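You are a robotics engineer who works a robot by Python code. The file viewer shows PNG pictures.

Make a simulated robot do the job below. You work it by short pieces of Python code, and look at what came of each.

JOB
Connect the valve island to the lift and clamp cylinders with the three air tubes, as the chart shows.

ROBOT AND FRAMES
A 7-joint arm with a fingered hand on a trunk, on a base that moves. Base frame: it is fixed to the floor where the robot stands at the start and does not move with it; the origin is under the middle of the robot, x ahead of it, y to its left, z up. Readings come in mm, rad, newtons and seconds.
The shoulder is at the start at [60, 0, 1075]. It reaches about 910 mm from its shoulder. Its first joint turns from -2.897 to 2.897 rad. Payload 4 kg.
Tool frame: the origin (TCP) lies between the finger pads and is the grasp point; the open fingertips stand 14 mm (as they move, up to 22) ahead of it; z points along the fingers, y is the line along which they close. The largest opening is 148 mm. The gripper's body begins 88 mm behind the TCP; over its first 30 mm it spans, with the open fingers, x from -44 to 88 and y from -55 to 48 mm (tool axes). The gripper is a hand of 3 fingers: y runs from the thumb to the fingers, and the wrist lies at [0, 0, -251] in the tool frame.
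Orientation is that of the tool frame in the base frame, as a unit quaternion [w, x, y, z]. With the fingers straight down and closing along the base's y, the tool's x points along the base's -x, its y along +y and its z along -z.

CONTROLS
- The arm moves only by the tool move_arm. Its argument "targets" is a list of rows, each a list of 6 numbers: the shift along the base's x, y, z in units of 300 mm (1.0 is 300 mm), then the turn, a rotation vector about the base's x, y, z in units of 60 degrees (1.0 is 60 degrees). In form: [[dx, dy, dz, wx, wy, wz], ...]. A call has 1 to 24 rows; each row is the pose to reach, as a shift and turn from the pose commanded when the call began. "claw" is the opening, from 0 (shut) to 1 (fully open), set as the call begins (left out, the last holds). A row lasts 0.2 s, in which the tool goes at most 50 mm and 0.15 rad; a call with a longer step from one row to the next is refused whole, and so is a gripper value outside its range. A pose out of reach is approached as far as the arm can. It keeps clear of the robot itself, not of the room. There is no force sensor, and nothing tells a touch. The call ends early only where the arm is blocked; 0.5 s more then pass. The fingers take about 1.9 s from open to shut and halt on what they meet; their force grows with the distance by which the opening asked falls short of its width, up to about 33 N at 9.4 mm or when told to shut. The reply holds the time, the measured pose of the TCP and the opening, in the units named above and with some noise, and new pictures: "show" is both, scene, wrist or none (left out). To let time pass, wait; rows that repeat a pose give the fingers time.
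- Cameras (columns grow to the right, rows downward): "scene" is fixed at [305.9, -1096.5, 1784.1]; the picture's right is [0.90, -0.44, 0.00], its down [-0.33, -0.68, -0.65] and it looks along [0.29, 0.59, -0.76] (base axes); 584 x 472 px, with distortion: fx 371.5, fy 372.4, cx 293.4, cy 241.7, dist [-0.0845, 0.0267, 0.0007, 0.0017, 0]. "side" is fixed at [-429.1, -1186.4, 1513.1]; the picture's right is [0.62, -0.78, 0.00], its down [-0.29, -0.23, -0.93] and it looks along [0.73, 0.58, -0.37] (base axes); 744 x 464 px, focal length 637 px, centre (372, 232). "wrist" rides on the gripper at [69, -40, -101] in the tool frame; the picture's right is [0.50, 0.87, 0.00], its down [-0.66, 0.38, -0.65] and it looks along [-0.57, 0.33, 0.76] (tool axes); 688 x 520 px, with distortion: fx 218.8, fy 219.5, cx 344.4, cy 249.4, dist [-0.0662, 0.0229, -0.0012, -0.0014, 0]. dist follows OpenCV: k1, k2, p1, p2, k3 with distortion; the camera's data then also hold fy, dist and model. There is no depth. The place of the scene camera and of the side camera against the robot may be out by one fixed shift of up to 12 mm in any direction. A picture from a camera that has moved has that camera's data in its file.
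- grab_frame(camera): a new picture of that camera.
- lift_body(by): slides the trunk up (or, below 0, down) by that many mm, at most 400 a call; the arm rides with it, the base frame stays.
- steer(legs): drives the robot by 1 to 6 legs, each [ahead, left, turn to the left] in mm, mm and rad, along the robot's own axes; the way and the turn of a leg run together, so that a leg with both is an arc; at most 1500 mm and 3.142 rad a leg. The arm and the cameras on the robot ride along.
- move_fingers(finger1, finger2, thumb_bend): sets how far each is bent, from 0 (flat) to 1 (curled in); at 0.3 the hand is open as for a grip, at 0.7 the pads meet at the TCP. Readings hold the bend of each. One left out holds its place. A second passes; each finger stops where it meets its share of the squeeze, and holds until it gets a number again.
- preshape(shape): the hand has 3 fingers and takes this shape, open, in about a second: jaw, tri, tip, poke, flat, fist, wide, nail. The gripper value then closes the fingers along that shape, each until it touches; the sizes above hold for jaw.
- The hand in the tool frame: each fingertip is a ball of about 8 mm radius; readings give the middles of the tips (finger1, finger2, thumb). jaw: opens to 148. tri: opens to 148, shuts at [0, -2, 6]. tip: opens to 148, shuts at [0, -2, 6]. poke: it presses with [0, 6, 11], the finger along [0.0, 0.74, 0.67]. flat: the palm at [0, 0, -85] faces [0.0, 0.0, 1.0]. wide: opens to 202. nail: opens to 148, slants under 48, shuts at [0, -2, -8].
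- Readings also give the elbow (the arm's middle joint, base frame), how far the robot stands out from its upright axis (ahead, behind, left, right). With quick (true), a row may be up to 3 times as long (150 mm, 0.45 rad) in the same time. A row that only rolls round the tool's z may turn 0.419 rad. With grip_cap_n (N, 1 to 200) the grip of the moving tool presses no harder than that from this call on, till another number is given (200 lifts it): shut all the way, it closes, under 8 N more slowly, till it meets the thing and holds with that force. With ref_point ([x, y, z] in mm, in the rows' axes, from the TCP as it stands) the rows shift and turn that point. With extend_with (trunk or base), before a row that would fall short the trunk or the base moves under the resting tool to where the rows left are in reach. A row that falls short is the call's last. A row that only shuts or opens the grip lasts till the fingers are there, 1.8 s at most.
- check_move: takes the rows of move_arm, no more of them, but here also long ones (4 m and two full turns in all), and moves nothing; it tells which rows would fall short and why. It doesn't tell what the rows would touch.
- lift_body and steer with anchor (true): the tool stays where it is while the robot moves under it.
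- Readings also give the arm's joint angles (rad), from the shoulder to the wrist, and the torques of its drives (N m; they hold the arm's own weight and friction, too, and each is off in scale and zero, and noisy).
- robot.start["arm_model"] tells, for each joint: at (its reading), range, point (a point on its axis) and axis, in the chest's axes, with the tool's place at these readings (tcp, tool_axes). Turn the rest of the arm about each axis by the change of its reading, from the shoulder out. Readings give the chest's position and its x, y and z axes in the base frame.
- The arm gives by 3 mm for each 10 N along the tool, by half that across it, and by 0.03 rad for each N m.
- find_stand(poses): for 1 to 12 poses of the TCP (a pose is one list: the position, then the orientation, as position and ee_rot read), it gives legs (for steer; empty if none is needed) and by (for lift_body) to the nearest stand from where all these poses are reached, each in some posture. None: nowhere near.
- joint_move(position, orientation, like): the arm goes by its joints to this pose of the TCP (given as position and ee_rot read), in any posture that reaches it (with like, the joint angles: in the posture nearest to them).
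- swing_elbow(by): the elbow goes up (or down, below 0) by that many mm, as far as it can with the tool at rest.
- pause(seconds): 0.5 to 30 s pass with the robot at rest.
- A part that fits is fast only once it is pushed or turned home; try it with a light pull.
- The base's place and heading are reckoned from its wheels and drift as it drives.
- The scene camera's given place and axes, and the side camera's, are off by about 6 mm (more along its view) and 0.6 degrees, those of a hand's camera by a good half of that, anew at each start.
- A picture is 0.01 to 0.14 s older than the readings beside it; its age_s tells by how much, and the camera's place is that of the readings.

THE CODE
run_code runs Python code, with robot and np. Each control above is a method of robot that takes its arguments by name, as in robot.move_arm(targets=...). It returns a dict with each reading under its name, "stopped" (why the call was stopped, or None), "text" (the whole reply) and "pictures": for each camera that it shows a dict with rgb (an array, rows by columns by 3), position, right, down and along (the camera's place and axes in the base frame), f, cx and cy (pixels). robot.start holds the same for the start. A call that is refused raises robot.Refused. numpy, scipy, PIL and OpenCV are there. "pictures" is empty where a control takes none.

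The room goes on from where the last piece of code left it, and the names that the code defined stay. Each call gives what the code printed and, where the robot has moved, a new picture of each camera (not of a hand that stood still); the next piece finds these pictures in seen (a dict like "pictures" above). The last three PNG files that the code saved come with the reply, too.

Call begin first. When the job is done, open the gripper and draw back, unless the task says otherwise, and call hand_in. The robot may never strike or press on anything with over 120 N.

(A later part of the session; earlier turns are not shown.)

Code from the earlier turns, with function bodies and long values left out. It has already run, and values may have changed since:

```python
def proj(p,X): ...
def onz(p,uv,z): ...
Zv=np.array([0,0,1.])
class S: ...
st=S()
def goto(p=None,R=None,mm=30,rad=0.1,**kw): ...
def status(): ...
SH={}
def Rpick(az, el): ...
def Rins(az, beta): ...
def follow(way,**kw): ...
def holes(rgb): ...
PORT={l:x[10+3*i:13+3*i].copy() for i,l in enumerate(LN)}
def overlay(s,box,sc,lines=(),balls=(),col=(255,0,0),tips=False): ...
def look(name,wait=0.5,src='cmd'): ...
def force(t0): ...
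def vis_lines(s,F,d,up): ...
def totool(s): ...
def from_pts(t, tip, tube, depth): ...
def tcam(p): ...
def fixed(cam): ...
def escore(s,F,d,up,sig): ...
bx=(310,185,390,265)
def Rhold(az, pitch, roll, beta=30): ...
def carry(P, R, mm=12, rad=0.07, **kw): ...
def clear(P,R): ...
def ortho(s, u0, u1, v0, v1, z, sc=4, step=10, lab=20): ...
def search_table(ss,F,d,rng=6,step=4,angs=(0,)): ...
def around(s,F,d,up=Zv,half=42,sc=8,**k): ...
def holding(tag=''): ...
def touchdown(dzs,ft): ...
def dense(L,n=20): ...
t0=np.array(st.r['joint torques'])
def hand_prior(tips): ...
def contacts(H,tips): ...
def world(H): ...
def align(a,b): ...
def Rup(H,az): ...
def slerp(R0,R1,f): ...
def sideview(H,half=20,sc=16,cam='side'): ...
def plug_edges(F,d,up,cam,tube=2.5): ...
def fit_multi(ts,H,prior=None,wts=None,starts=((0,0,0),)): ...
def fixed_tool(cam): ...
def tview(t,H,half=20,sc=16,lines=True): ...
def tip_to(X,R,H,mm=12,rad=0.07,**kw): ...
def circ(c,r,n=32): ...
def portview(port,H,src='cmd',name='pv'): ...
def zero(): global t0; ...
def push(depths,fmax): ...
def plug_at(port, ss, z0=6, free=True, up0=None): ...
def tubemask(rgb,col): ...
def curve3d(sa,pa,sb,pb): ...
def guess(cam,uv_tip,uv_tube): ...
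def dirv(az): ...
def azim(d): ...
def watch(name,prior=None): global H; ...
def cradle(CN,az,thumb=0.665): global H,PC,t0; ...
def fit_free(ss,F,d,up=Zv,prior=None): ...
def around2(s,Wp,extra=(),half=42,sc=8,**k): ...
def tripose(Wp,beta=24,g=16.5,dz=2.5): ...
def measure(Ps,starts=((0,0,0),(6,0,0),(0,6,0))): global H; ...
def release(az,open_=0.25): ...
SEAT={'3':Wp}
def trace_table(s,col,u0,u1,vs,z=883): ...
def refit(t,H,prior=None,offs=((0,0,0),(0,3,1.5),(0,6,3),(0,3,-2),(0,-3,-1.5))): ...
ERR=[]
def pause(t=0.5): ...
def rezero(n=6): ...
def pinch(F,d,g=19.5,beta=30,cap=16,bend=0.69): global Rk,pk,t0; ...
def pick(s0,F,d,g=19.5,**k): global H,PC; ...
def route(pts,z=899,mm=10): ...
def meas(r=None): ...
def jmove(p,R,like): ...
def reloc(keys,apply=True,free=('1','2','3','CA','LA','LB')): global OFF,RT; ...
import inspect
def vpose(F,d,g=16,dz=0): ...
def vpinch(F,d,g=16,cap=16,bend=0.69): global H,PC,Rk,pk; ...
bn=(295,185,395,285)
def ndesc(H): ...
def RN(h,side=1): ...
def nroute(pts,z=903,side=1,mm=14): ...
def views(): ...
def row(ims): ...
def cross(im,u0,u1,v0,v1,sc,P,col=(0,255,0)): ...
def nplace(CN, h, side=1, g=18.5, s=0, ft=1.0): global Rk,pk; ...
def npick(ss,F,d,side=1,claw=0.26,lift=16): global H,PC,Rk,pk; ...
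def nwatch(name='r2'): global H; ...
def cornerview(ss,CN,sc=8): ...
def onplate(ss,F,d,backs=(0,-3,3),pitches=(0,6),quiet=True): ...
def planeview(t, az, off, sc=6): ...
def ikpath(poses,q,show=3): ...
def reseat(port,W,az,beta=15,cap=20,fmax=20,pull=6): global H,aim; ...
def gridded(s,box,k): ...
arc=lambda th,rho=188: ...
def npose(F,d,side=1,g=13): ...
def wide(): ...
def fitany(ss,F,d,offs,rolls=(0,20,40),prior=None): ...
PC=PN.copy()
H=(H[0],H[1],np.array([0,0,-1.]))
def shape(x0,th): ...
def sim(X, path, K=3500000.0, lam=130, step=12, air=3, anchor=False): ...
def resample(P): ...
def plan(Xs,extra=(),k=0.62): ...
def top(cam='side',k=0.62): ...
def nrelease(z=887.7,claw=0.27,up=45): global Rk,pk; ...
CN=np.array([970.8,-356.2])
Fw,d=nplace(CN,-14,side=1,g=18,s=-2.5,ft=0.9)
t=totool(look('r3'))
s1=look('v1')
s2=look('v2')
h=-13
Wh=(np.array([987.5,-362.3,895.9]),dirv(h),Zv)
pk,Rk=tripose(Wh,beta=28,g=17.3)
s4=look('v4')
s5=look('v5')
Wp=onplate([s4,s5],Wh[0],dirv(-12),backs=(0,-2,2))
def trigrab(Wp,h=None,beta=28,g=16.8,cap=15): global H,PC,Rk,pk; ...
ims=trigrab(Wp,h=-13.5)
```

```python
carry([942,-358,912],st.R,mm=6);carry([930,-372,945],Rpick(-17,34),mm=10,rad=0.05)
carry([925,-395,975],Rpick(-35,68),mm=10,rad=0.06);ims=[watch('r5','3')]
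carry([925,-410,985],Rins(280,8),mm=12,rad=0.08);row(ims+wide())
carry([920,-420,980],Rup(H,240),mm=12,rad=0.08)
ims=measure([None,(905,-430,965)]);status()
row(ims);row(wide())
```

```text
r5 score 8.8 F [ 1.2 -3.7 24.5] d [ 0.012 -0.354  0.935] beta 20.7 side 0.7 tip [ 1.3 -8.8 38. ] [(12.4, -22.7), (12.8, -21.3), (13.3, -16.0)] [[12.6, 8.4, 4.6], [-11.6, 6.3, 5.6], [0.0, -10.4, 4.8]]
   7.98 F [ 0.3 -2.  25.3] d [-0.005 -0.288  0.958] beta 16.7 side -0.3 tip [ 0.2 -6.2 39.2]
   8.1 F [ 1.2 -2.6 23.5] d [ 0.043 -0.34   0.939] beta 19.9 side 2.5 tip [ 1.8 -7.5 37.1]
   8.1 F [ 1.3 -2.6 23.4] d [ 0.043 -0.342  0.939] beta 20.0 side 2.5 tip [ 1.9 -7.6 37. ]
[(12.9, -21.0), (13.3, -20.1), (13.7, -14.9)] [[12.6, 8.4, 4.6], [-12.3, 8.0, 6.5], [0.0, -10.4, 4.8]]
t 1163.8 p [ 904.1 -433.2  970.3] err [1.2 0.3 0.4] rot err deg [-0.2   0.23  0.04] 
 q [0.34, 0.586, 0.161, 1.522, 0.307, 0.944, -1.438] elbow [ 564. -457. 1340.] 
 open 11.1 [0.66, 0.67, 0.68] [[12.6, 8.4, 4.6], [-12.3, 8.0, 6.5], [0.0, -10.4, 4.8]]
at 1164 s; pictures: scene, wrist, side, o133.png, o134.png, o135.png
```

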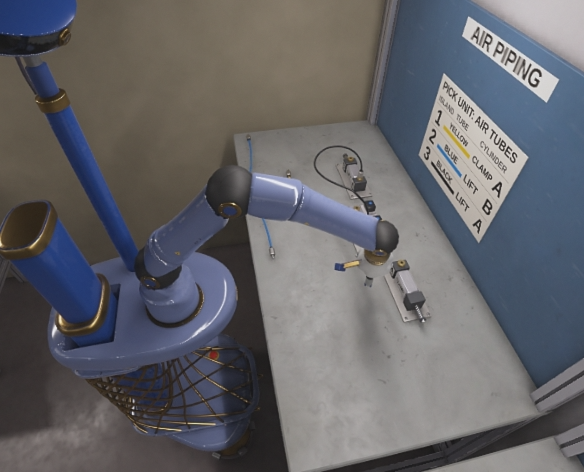

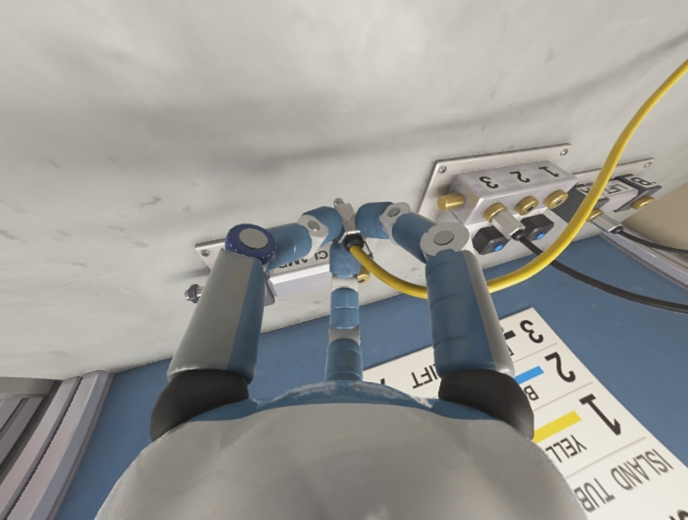

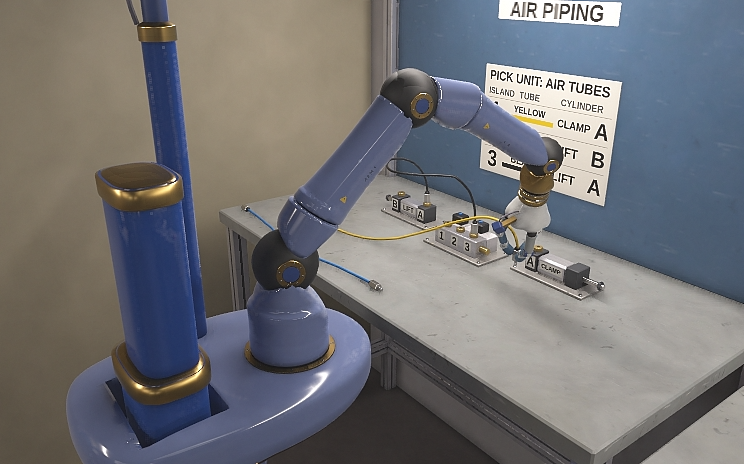

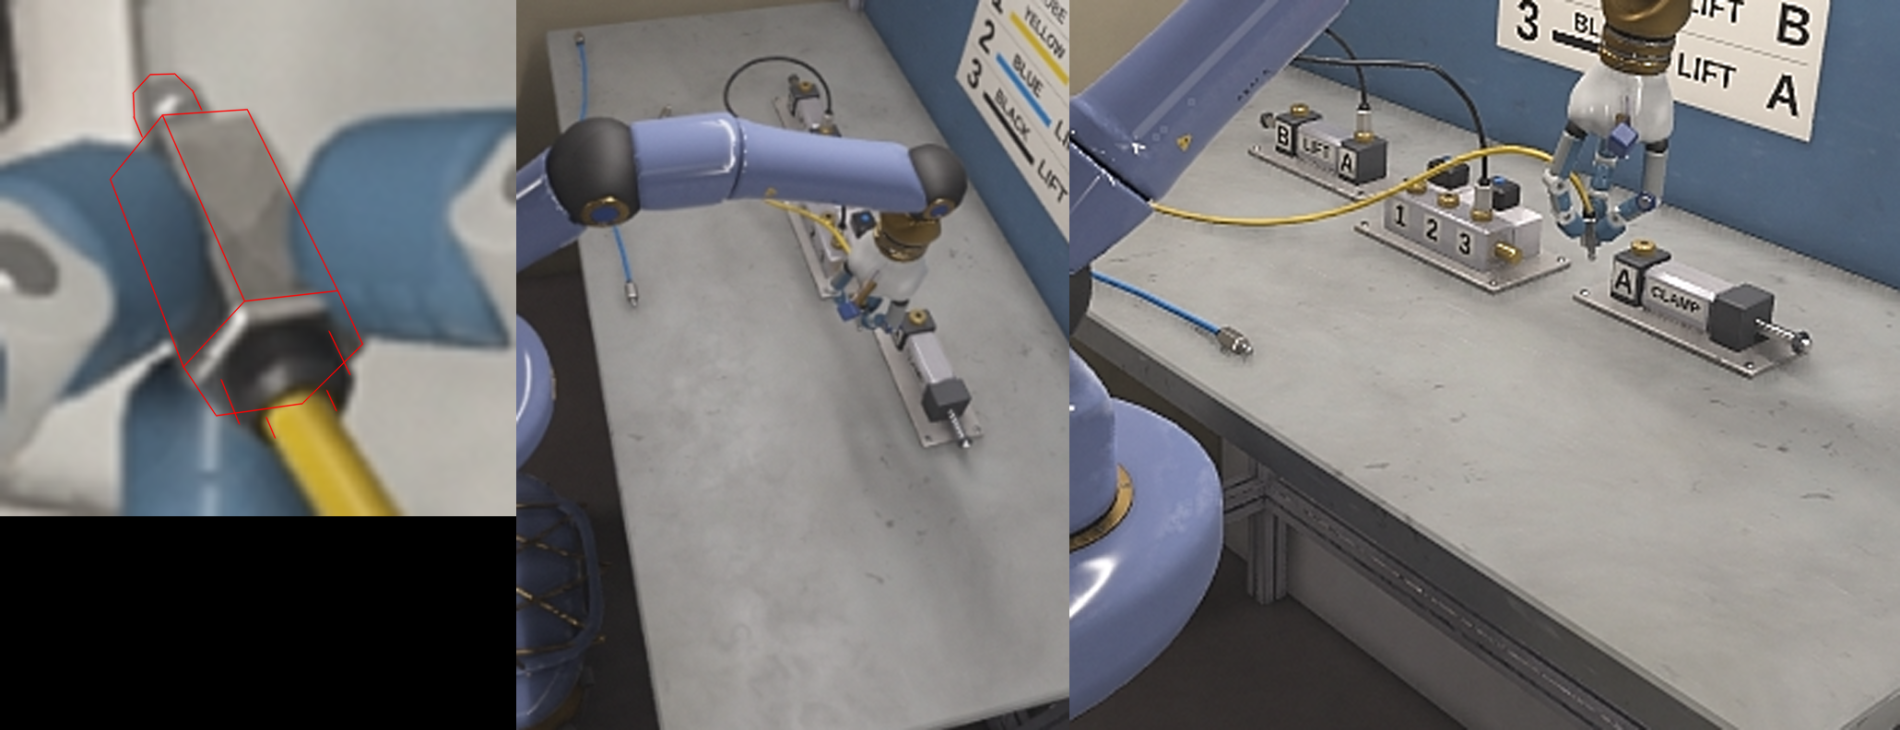

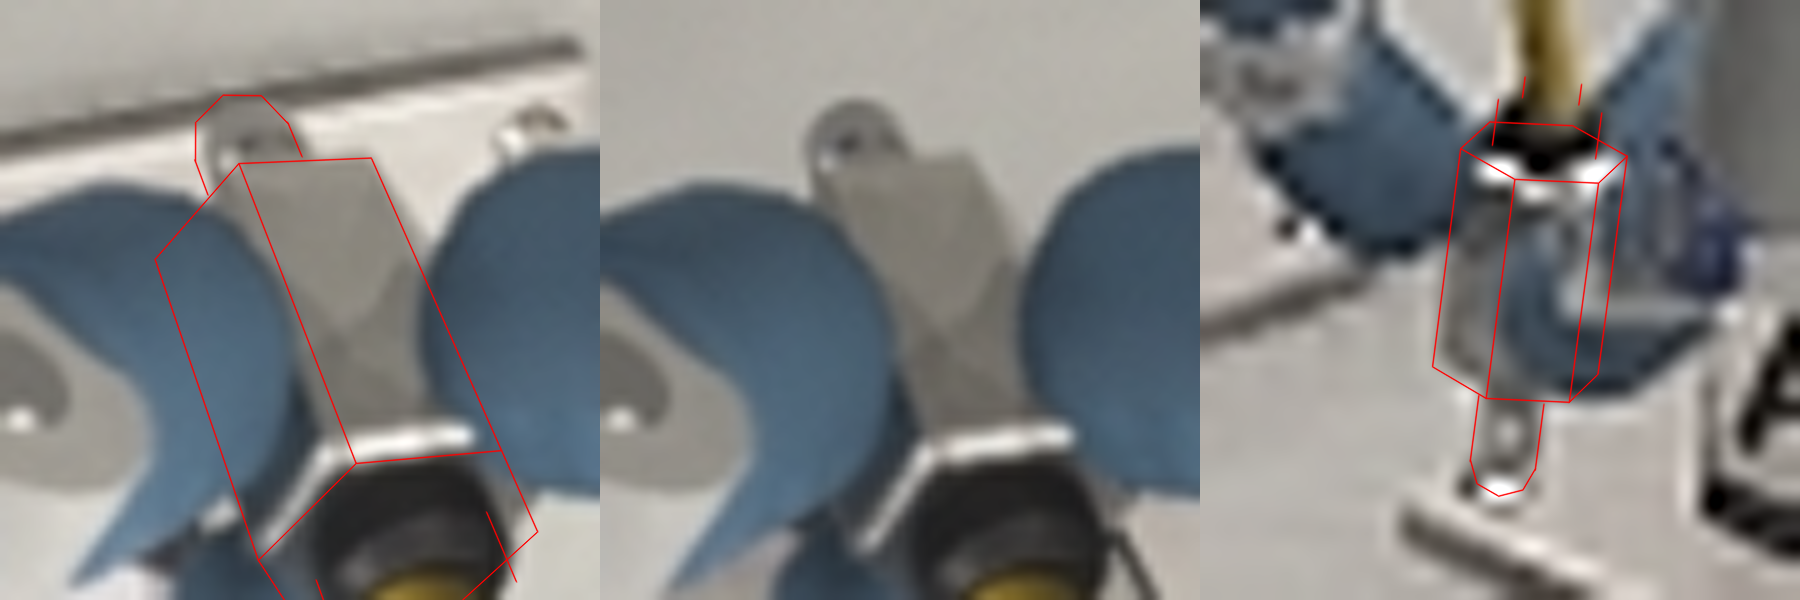

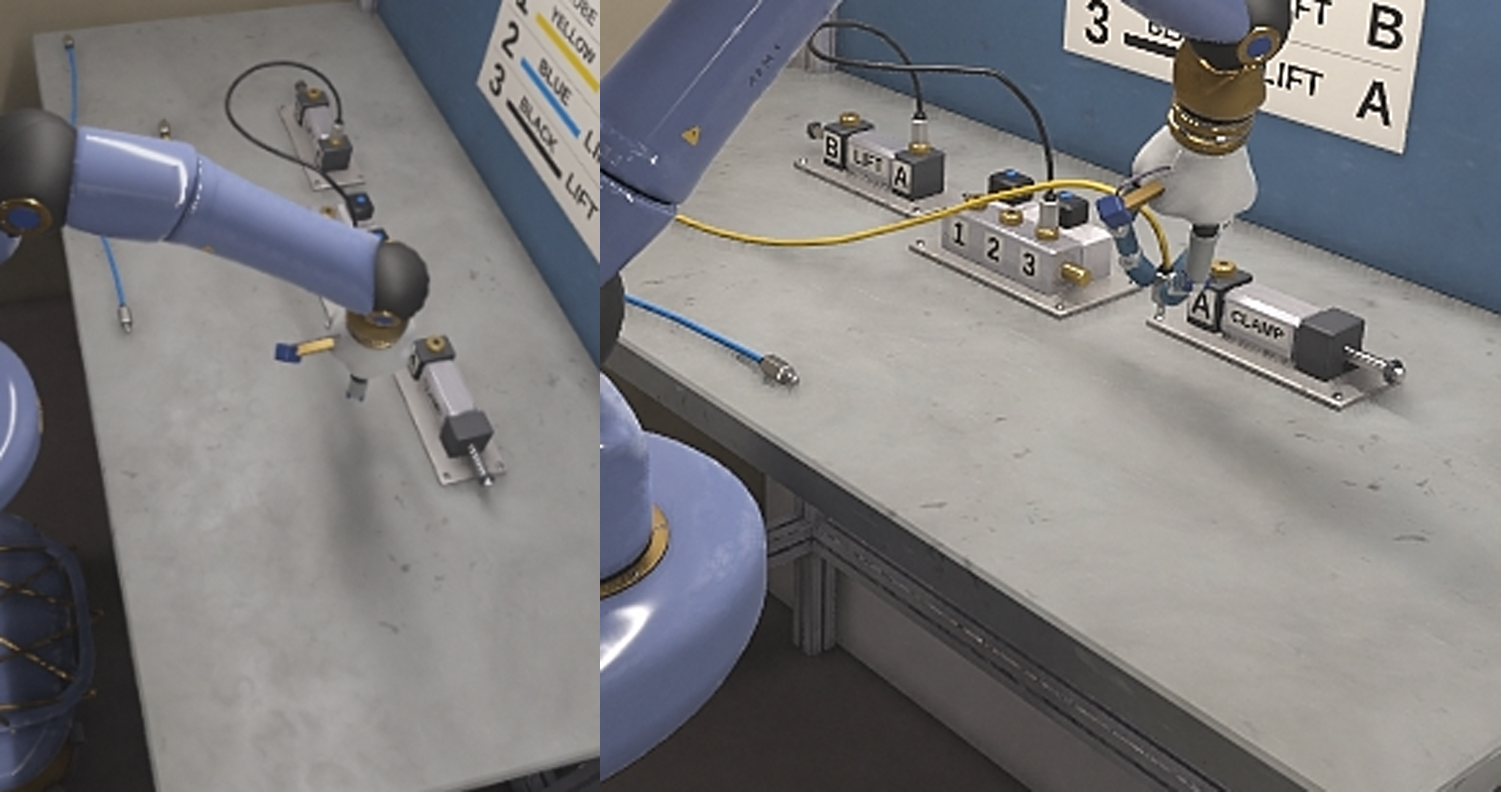

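```python
Ri=Rup(H,233);port='CA'
def approach(port,via):
    tip_to(via,Ri,H,mm=15);tip_to(PORT[port]+[0,0,20],Ri,H,mm=14)
    a=portview(port,H)
    tip_to(PORT[port]+[0,0,3],Ri,H,mm=5);b=portview(port,H)
    status();print(np.round(ERR[-2:],2))
    for nm in ('pv',):
        s=SH[nm];uv=proj(s,PORT[port])[0];hs=[h_ for h_ in holes(s['rgb']) if np.hypot(h_[0]-uv[0],h_[1]-uv[1])<10]
        if hs: print('hole offset',(onz(s,hs[0][:2],PORT[port][2])-PORT[port]).round(1))
    row([a[0],b[0],b[1]]);row([b[2],b[3]])
approach(port,[930,-420,966])
```

```text
t 1168.9 p [1010.3 -404.8  985. ] err [ 0.9 -0.3  1.1] rot err deg [ 0.03  0.18 -0.18] 
 q [0.175, 0.843, 0.099, 1.009, 0.23, 1.091, -1.138] elbow [ 632. -441. 1276.] 
 open 12.7 [0.66, 0.67, 0.68] [[12.6, 8.4, 4.6], [-11.4, 7.0, 4.8], [0.0, -10.4, 4.8]]
[[ 0.34  1.01  0.87  0.03  0.18 -0.18]
 [ 0.89 -0.29  1.07  0.03  0.18 -0.18]]
at 1169 s; pictures: scene, wrist, side, o136.png, o137.png
```

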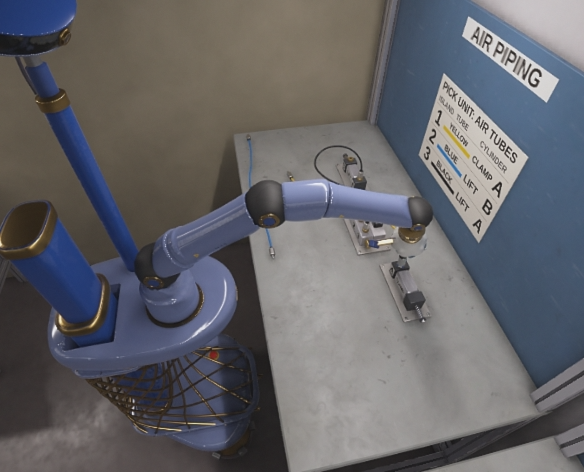

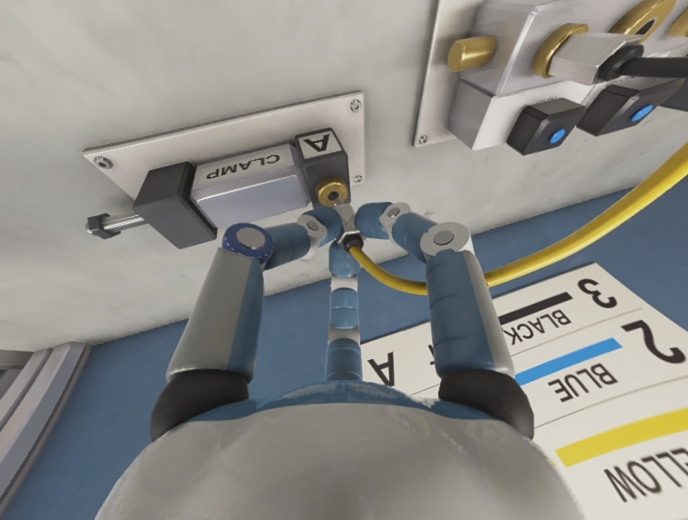

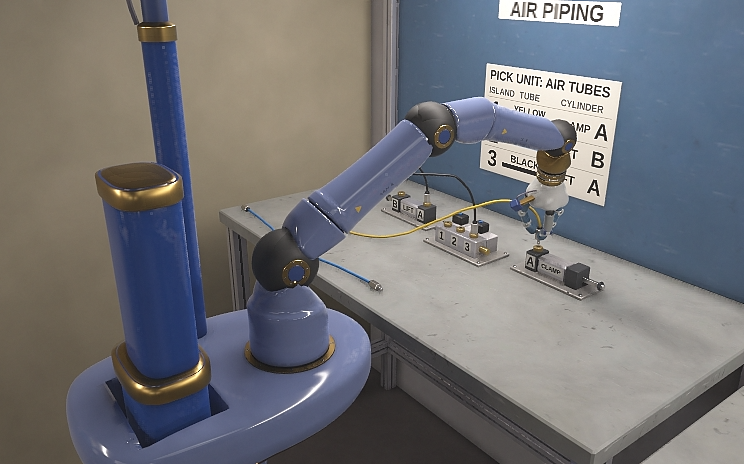

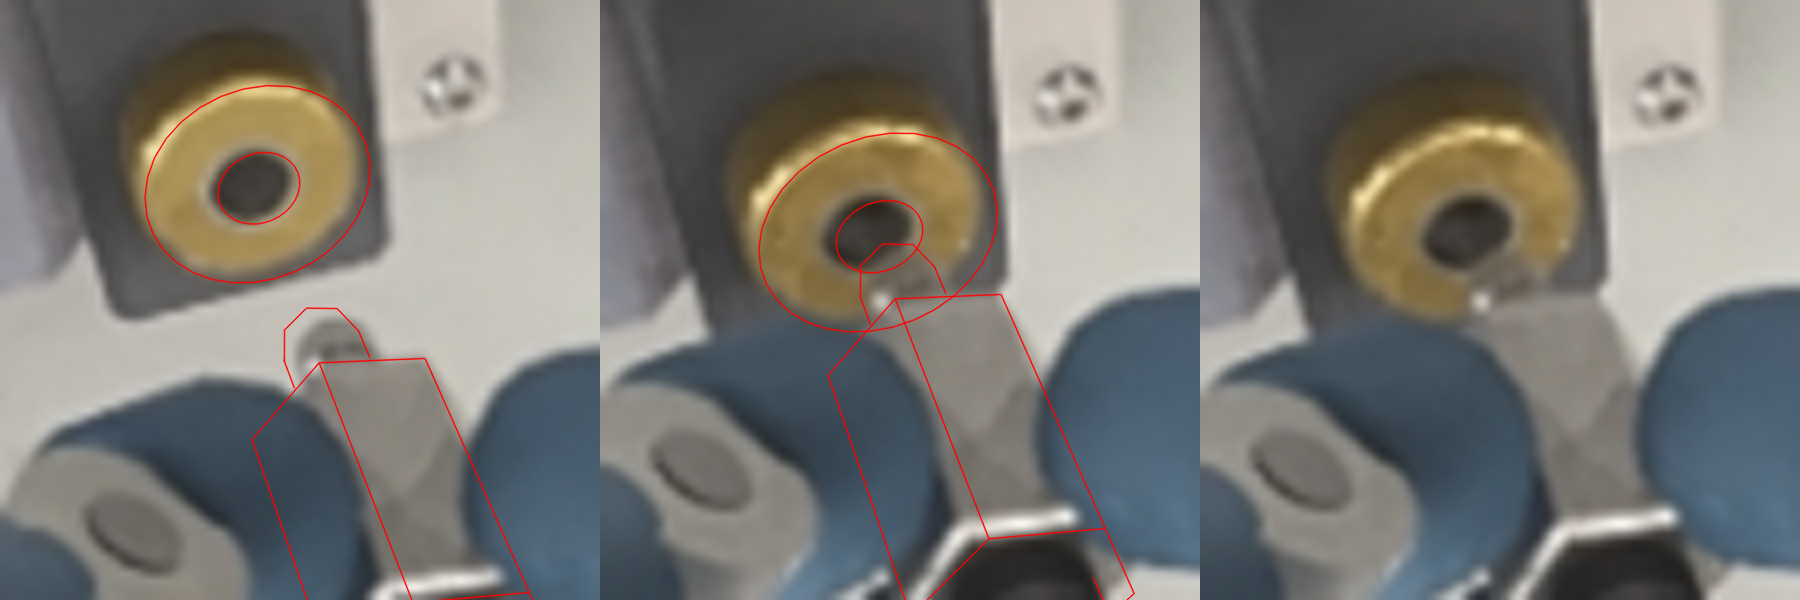

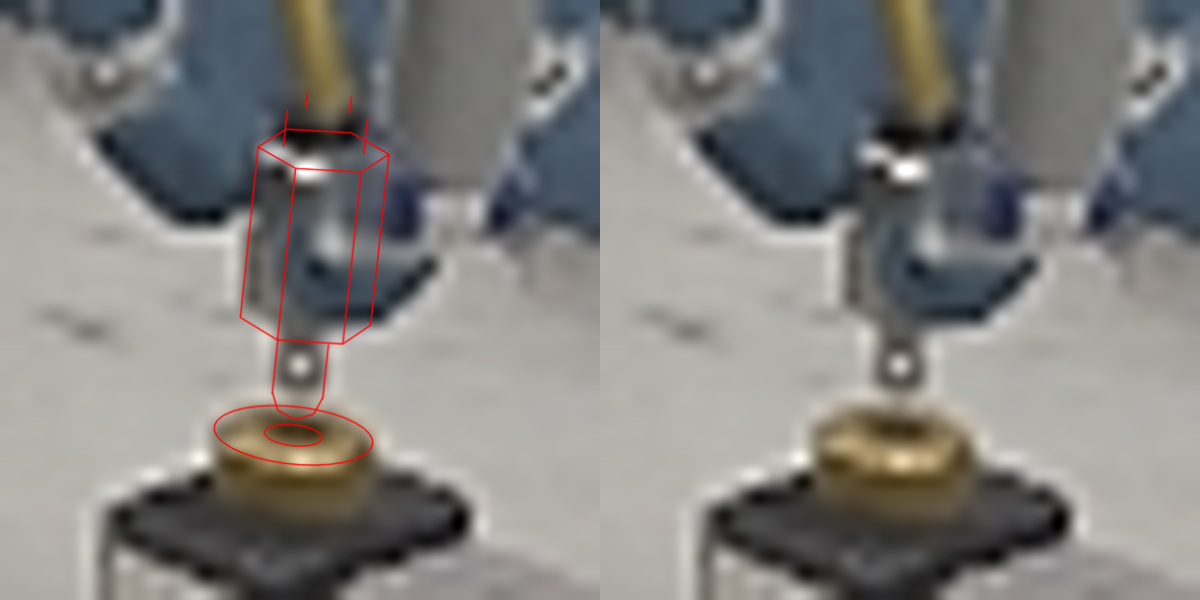

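```python
aim=PORT[port]-0.9*dirv(83)+0.7*dirv(173);tip_to(aim+[0,0,3],Ri,H);zero()
push([0,2,4,6,8],4.5)
b=portview(port,H);row([b[0],b[1],b[3]])
```

```text
depth 0 F [ 0.3 -0.1 -0.4] err [0.6 2.1 0.9] [[12.6, 8.4, 4.6], [-11.4, 7.0, 4.8], [0.0, -10.4, 4.8]]
depth 2 F [ 0.3 -0.  -0.4] err [1.3 1.  1. ] [[13.6, 8.4, 4.3], [-11.4, 7.0, 4.8], [0.0, -10.4, 4.8]]
depth 4 F [ 0.7 -2.1  0.7] err [0.  0.9 0.4] [[13.6, 8.4, 4.3], [-11.4, 7.0, 4.8], [0.0, -10.4, 4.8]]
depth 6 F [ 0.5 -1.6  1.2] err [0.3 0.3 2.4] [[13.6, 8.4, 4.3], [-11.4, 7.0, 4.8], [0.0, -10.4, 4.8]]
depth 8 F [ 0.2 -2.2  2.9] err [1.4 1.1 2.8] [[13.6, 8.4, 4.3], [-11.4, 7.0, 4.8], [0.0, -10.4, 4.8]]
at 1176 s; pictures: scene, wrist, side, o138.png
```

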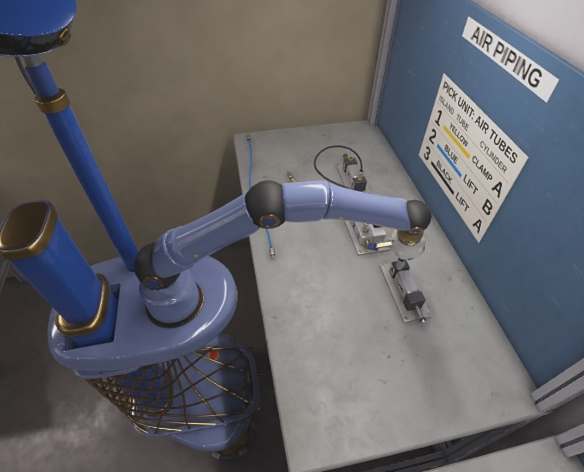

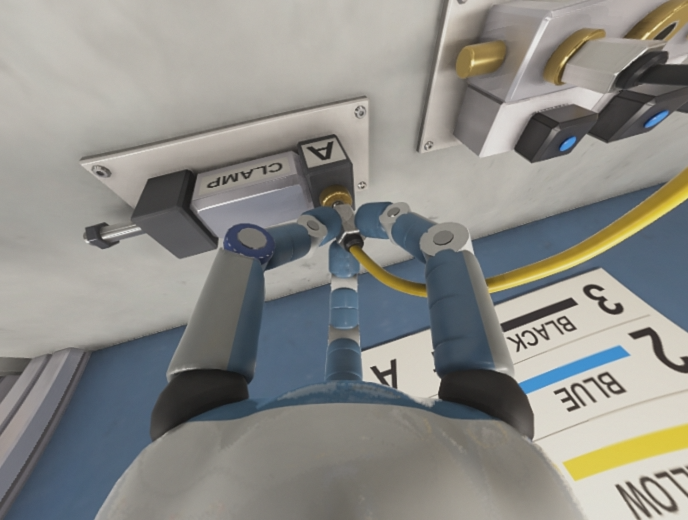

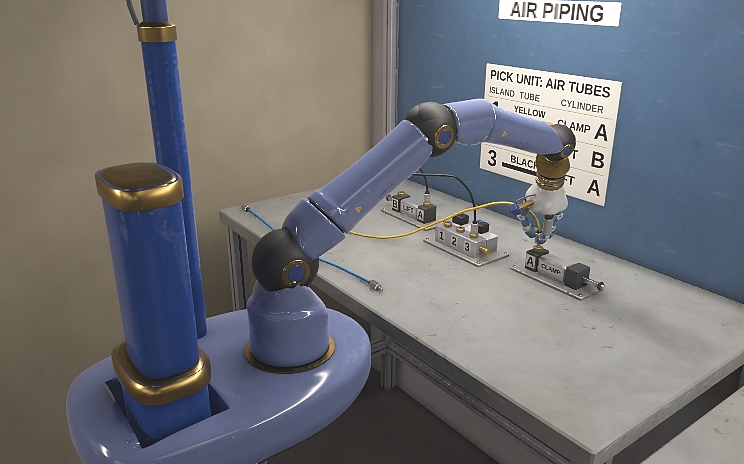

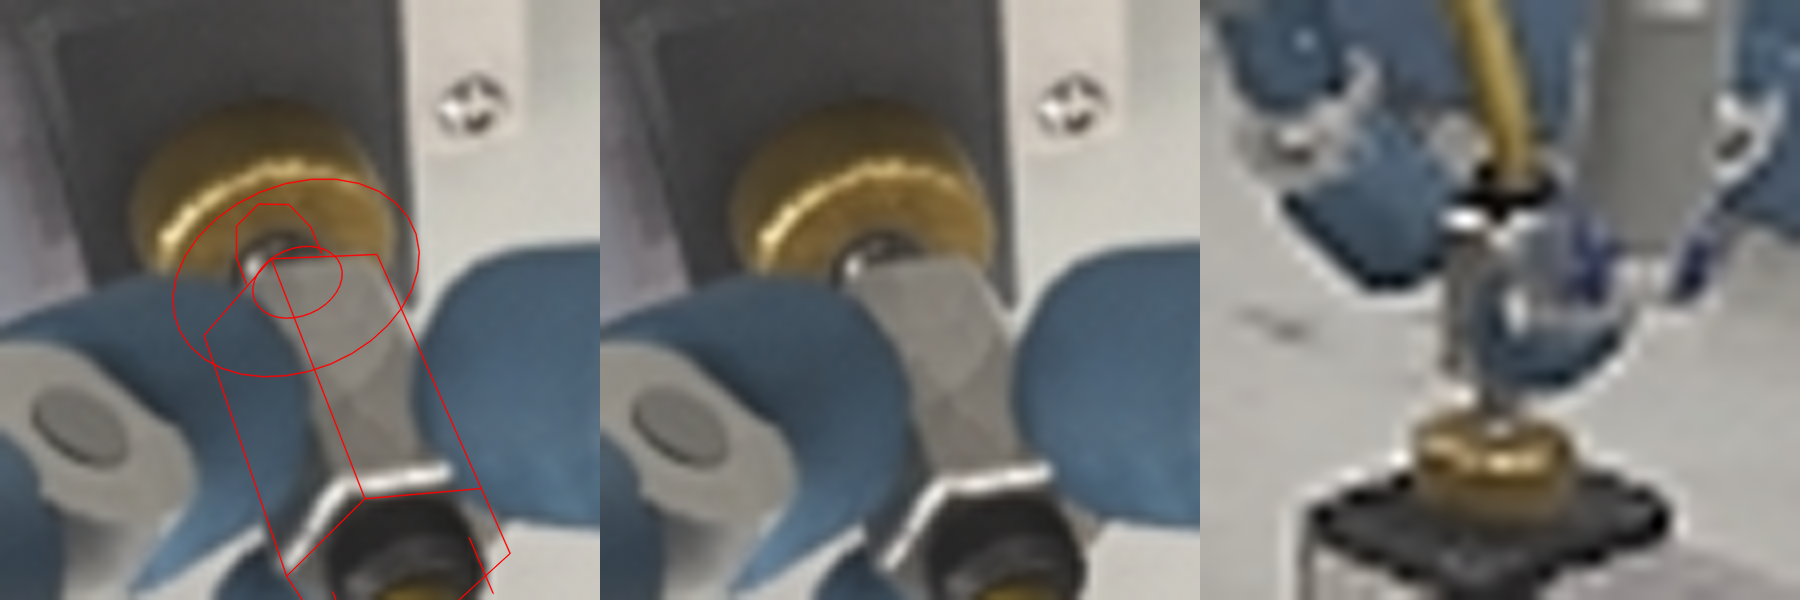

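```python
aim=aim+[0.2,-1.2,0]
push([8,10,12,14,16,17,18,19,20,21,22],20)
b=portview(port,H);row([b[0],b[1],b[3]])
```

```text
depth 8 F [ 0.1 -0.9  3.2] err [-0.4  2.5  3. ] [[13.6, 8.4, 4.3], [-10.9, 6.9, 5.4], [0.0, -10.4, 4.8]]
depth 10 F [ 0.2 -1.   5.8] err [-0.1  1.7  3.6] [[13.6, 8.4, 4.3], [-10.9, 6.9, 5.4], [0.0, -10.4, 4.8]]
depth 12 F [ 0.9 -0.8  5.9] err [-0.4  1.   4.2] [[13.6, 8.4, 4.3], [-12.2, 7.1, 4.7], [0.0, -10.4, 4.8]]
depth 14 F [ 1.  -1.   9.2] err [-0.5  0.9  5.9] [[13.6, 8.4, 4.3], [-12.2, 7.1, 4.7], [0.0, -10.4, 4.8]]
depth 16 F [ 1.2 -0.8 12.3] err [-1.3  2.6  6. ] [[13.3, 8.6, 4.9], [-12.2, 7.1, 4.7], [0.0, -10.4, 4.8]]
depth 17 F [ 1.5 -0.6 13. ] err [-1.4  2.6  6.7] [[13.3, 8.6, 4.9], [-12.2, 7.1, 4.7], [0.0, -10.4, 4.8]]
depth 18 F [ 1.9 -0.6 14.7] err [-0.5  1.3  6.9] [[13.3, 8.6, 4.9], [-12.2, 7.2, 5.5], [0.0, -10.4, 4.8]]
depth 19 F [ 1.  -0.3 14.9] err [0.9 0.4 8.3] [[13.3, 8.6, 4.9], [-12.2, 7.2, 5.5], [0.0, -10.4, 4.8]]
depth 20 F [ 1.4 -0.3 15.1] err [0.8 0.5 9.2] [[13.3, 8.6, 4.9], [-12.2, 7.2, 5.5], [0.5, -8.9, 5.6]]
depth 21 F [ 1.9 -0.4 17.1] err [-0.6  0.4 11.4] [[13.3, 8.6, 4.9], [-12.2, 7.2, 5.5], [0.1, -9.5, 5.2]]
OFF [-0.7  0.3 12.1]
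time_s: 1186.4
position: [868.4, -654.5, 971.2]
ee_rot: [0.097, 0.427, 0.886, 0.15]
opening: 12.8
shape: tri
bend: [0.67, 0.67, 0.68]
fingertips: [[13.3, 8.6, 4.9], [-12.2, 7.2, 5.5], [0.0, -8.8, 4.6]]
joint angles: [0.183, 0.85, 0.108, 1.052, 0.237, 1.037, -1.157]
joint torques: [-0.04, -7.97, -0.29, 0.55, -0.85, 1.02, 0.04]
elbow: [498.7, -587.8, 1275.9]
joints allow a turn about the tool's z of: [4.538, -2.269]
trunk travel left (down, up): [-513.0, 77.0]
robot x, y, heading: [189.6, -455.8, -0.261]
stands out: [757.0, 323.0, 316.0, 298.0]
chest position: [187.5, -453.7, 1077.5]
chest axes: [[0.965, -0.2623, 0.0012], [0.2623, 0.965, 0.0], [-0.0011, 0.0003, 1.0]]
Traceback (most recent call last):
  File "code146", line 2, in <module>
    push([8,10,12,14,16,17,18,19,20,21,22],20)
    ~~~~^^^^^^^^^^^^^^^^^^^^^^^^^^^^^^^^^^^^^^
  File "code47", line 14, in push
    tip_to(aim-[0,0,dp],st.R,H);pause();f=force(t0);print('depth',dp,'F',f.round(1),'err',(meas()[0]-st.p).round(1),st.r['fingertips'])
    ~~~~~~^^^^^^^^^^^^^^^^^^^^^
  File "code46", line 5, in tip_to
    return follow([(p-R_@c,R_) for p,R_ in interp(P0_,st.R,np.array(X,float),R,mm,rad)],**kw)
  File "code9", line 18, in follow
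    if np.linalg.norm(pm-st.p)>12: print('OFF',(pm-st.p).round(1)); print(r['text']); raise RuntimeError('off')
                                                                                      ^^^^^^^^^^^^^^^^^^^^^^^^^
RuntimeError: off
at 1186 s; pictures: scene, wrist, side
```

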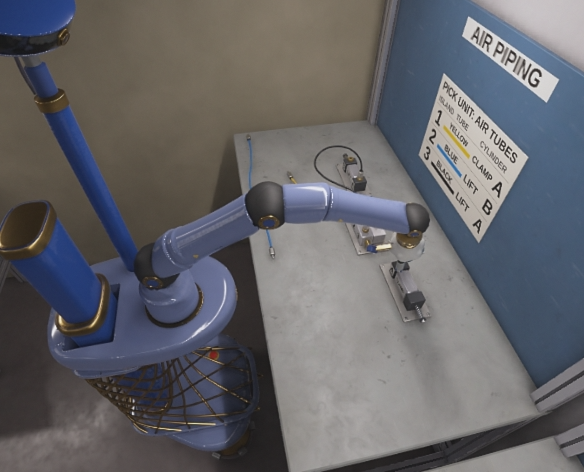

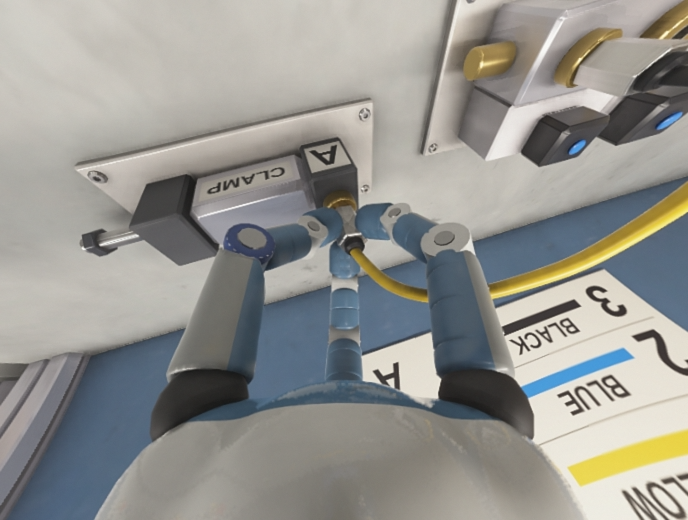

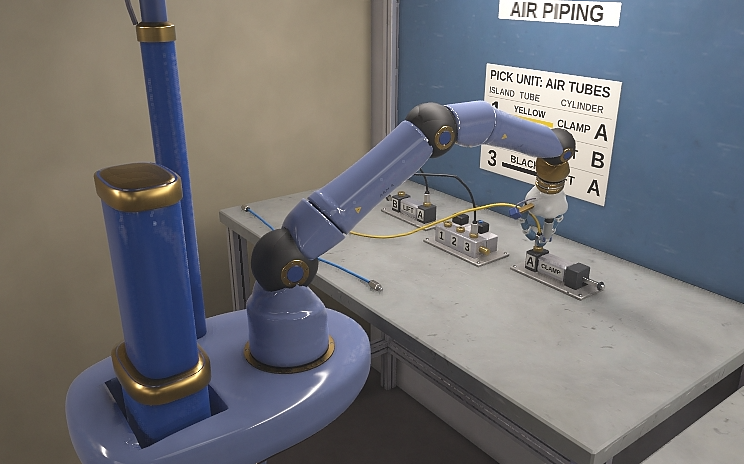

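```python
src_=inspect.getsource(follow).replace('>12','>GUARD[0]');GUARD=[12];exec(src_)
pause();print(force(t0).round(1));status()
s=look('g1',src='meas');W=plug_at(port,[s],(2,4,6))
sd=fixed('side');uv=proj(sd,PORT[port]+[0,0,14])[0].astype(int);b2=(uv[0]-18,uv[1]-20,uv[0]+19,uv[1]+17)
row([around(s,*W,half=38,sc=8),overlay(s,(306,185,382,261),8),overlay(sd,b2,16)])
```

```text
[ 1.7 -0.3 17.2]
t 1186.9 p [1009.  -405.8  967.6] err [0.2 0.7 8.7] rot err deg [ 0.4  -0.38 -0.15] 
 q [0.185, 0.852, 0.108, 1.052, 0.237, 1.037, -1.157] elbow [ 633. -440. 1276.] 
 open 13.9 [0.66, 0.67, 0.68] [[13.3, 8.6, 4.9], [-12.2, 7.2, 5.5], [0.0, -8.8, 4.6]]
port CA score 8.1 gap 3.5 tilt deg [0.8 1.6] off [0.  0.1] roll 57.0
at 1187 s; pictures: scene, wrist, side, o139.png
```

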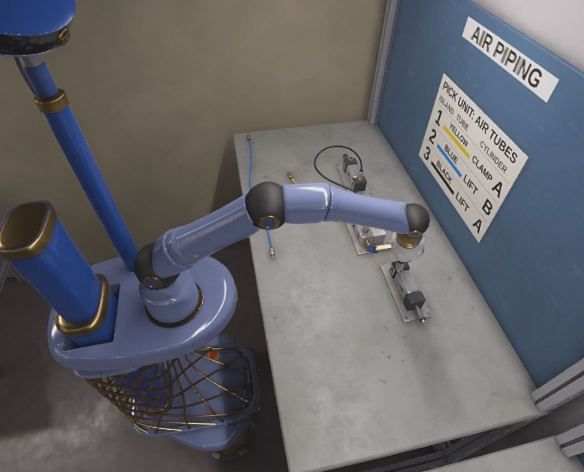

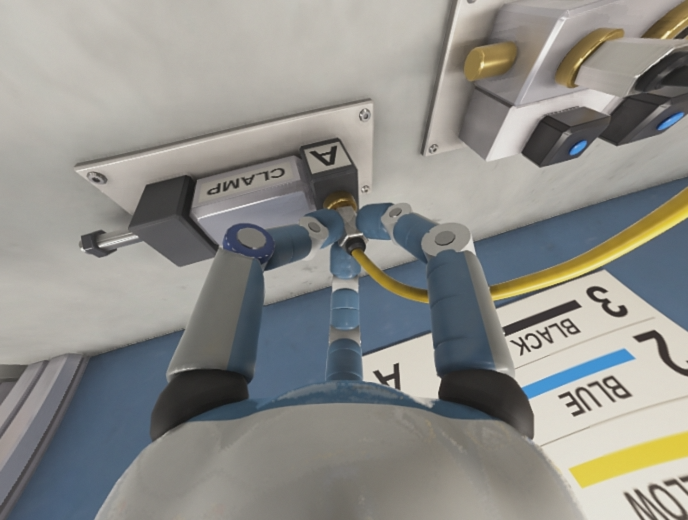

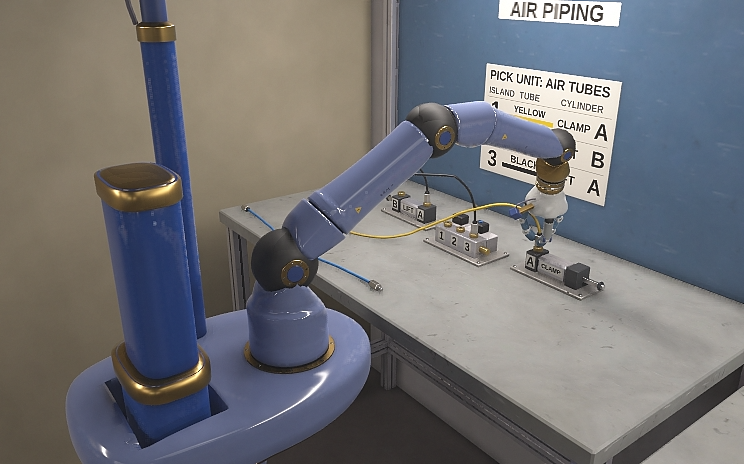

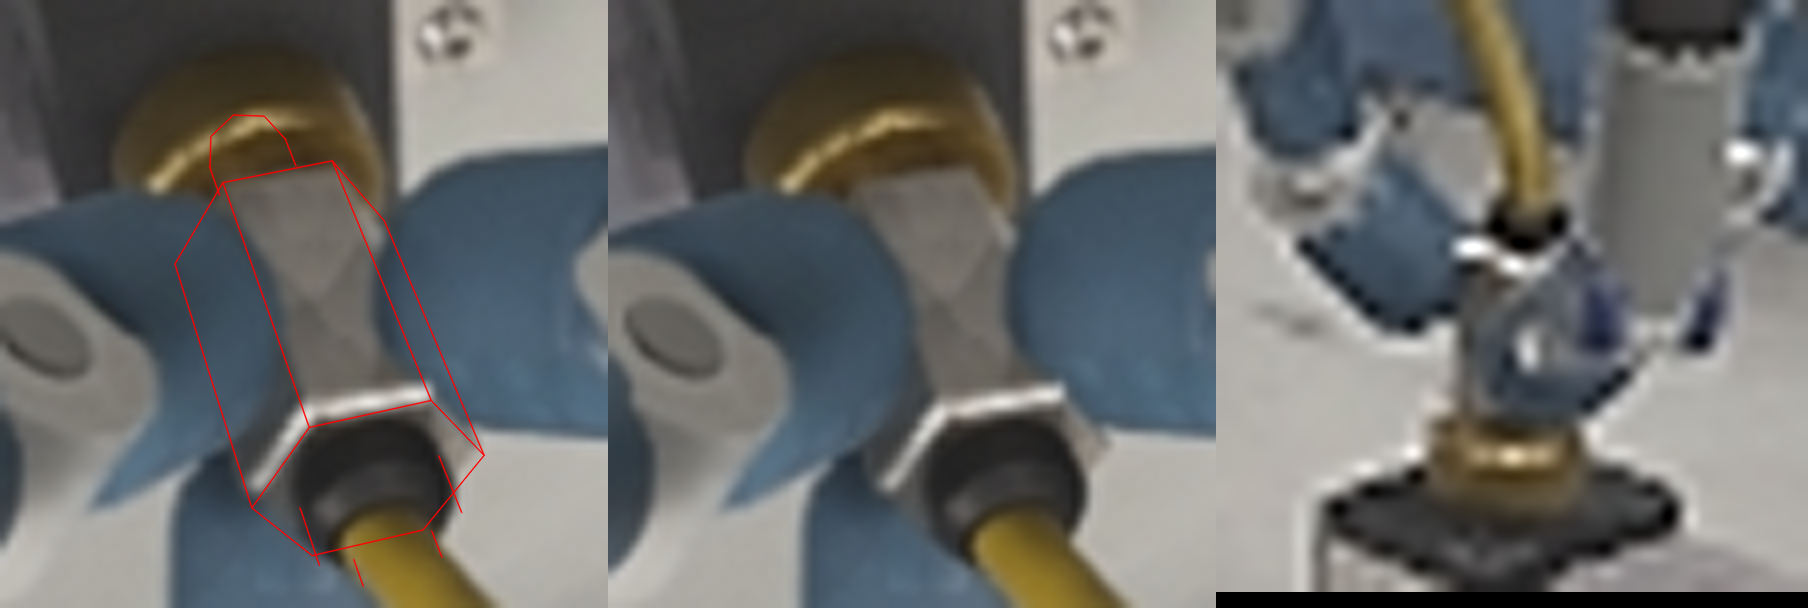

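```python
GUARD[0]=22
goto(claw=0.0,grip_cap_n=22);pause(1.0);print(force(t0).round(1),(meas()[0]-st.p).round(1),st.r['fingertips'])
push([23,24,25,26],26)
s=look('g1',src='meas');W=plug_at(port,[s],(0,2,4))
sd=fixed('side');row([around(s,*W,half=38,sc=8),overlay(s,(306,185,382,261),8),overlay(sd,b2,16)])
```

```text
[ 1.8 -0.5 16.4] [0.1 0.7 8.5] [[13.2, 8.7, 4.4], [-12.2, 7.2, 5.5], [-0.2, -8.1, 4.0]]
depth 23 F [ 1.8 -0.3 18.4] err [ 0.3  1.2 10.4] [[13.2, 8.7, 4.4], [-12.2, 7.2, 5.5], [-0.2, -8.1, 4.0]]
depth 24 F [ 2.3 -0.1 13.3] err [1.1 0.4 7.8] [[13.2, 8.7, 4.4], [-12.2, 7.2, 5.5], [-0.2, -8.1, 4.0]]
depth 25 F [ 1.9 -0.3 14.1] err [1.2 0.4 8.5] [[13.2, 8.7, 4.4], [-12.2, 7.2, 5.5], [-0.2, -8.1, 4.0]]
depth 26 F [ 1.8 -0.3 16.5] err [0.8 1.2 9.7] [[12.4, 9.6, 3.2], [-12.2, 7.2, 5.5], [0.3, -8.1, 3.4]]
port CA score 7.7 gap 2.6 tilt deg [3.1 0.7] off [ 0.  -0.1] roll 45.0
at 1193 s; pictures: scene, wrist, side, o140.png
```

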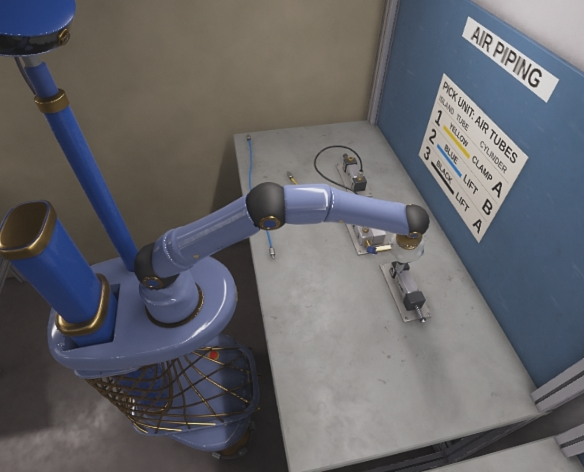

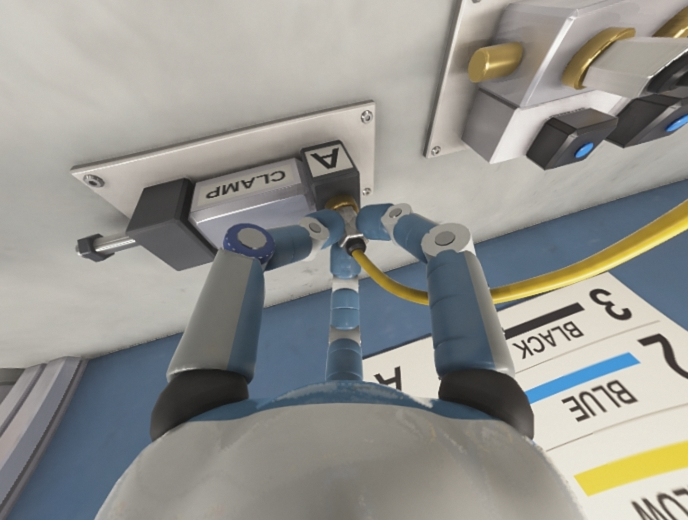

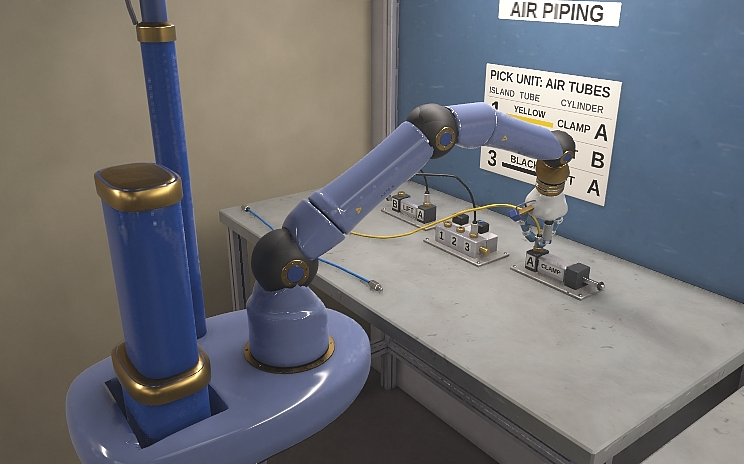

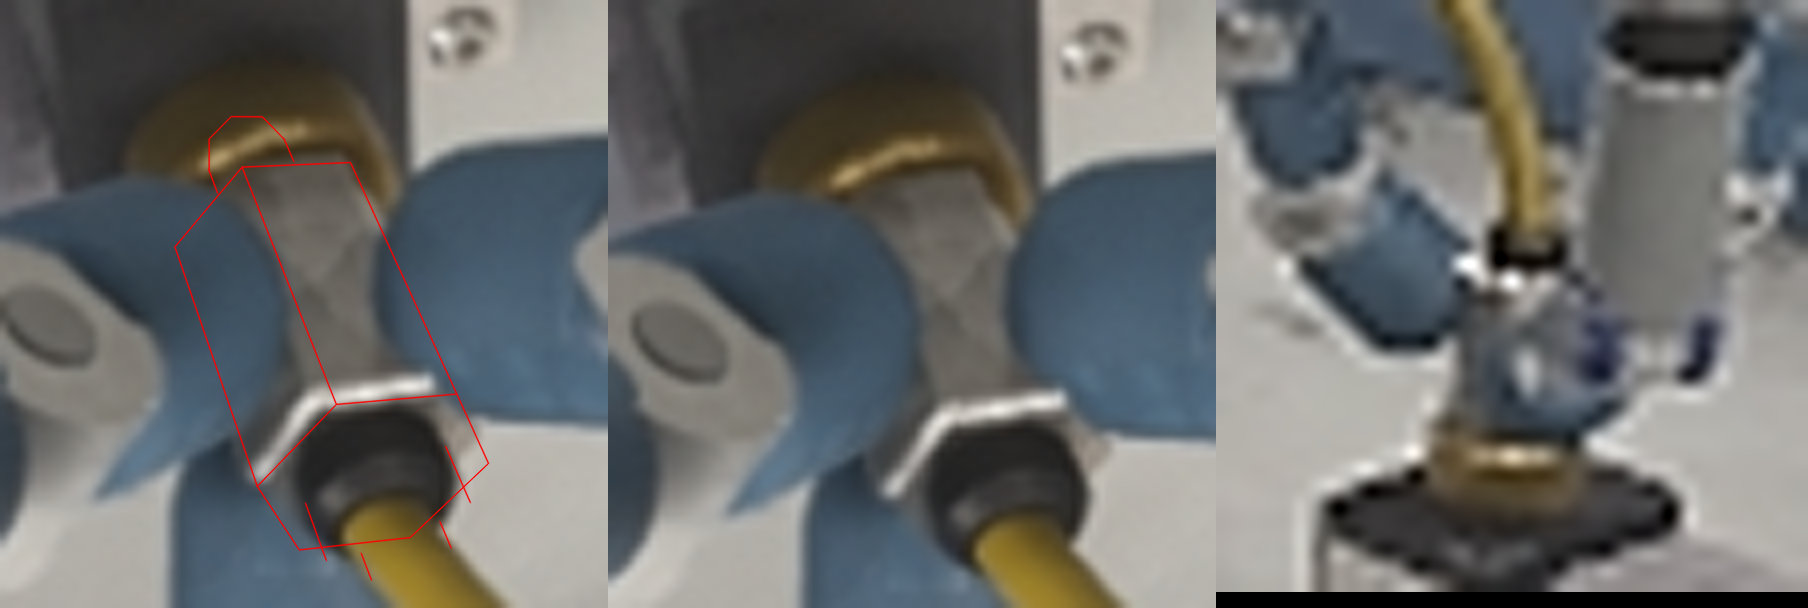

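```python
def pulltest(d_from,pull=7):
    for dp in np.arange(d_from,5,-1.5):
        tip_to(aim-[0,0,dp],st.R,H);pause();f=force(t0);print('back',round(dp,1),f.round(1),'actual',round(dp-(meas()[0]-st.p)[2],1))
        if f[2]<-pull: break
    for dp in dp+np.arange(1.5,10,1.5):
        tip_to(aim-[0,0,dp],st.R,H);pause();f=force(t0)
        if f[2]>-1.0: break
    print('rest at',round(dp,1),f.round(1))
def letgo(port,claw=0.27):
    goto(claw=claw);pause(1.2)
    s0=look('g0');goto(st.p+[0,0,8],mm=4);s1=look('g1')
    W=plug_at(port,[s0,s1],(0,2,4));SEAT[port]=W
    sd=fixed('side');uv=proj(sd,PORT[port]+[0,0,14])[0].astype(int);b2=(uv[0]-18,uv[1]-20,uv[0]+19,uv[1]+17)
    row([around(s0,*W,half=38,sc=8),overlay(s0,(306,190,382,266),8),overlay(sd,b2,16)]);return W
pulltest(20);GUARD[0]=12
W=letgo(port)
```

```text
back 20.0 [ 1.4 -0.4  6.1] actual 16.5
back 18.5 [ 3.5 -1.   3.2] actual 16.3
back 17.0 [4.2 0.3 1.5] actual 16.2
back 15.5 [ 3.7  0.8 -0.8] actual 15.1
back 14.0 [ 0.1  0.1 -6.1] actual 15.4
back 12.5 [ 1.   1.3 -9.7] actual 15.1
rest at 17.0 [ 0.6 -0.6  1.3]
port CA score 9.2 gap -0.0 tilt deg [1.  1.7] off [ 0.  -0.7] roll 54.0
at 1206 s; pictures: scene, wrist, side, o141.png
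```

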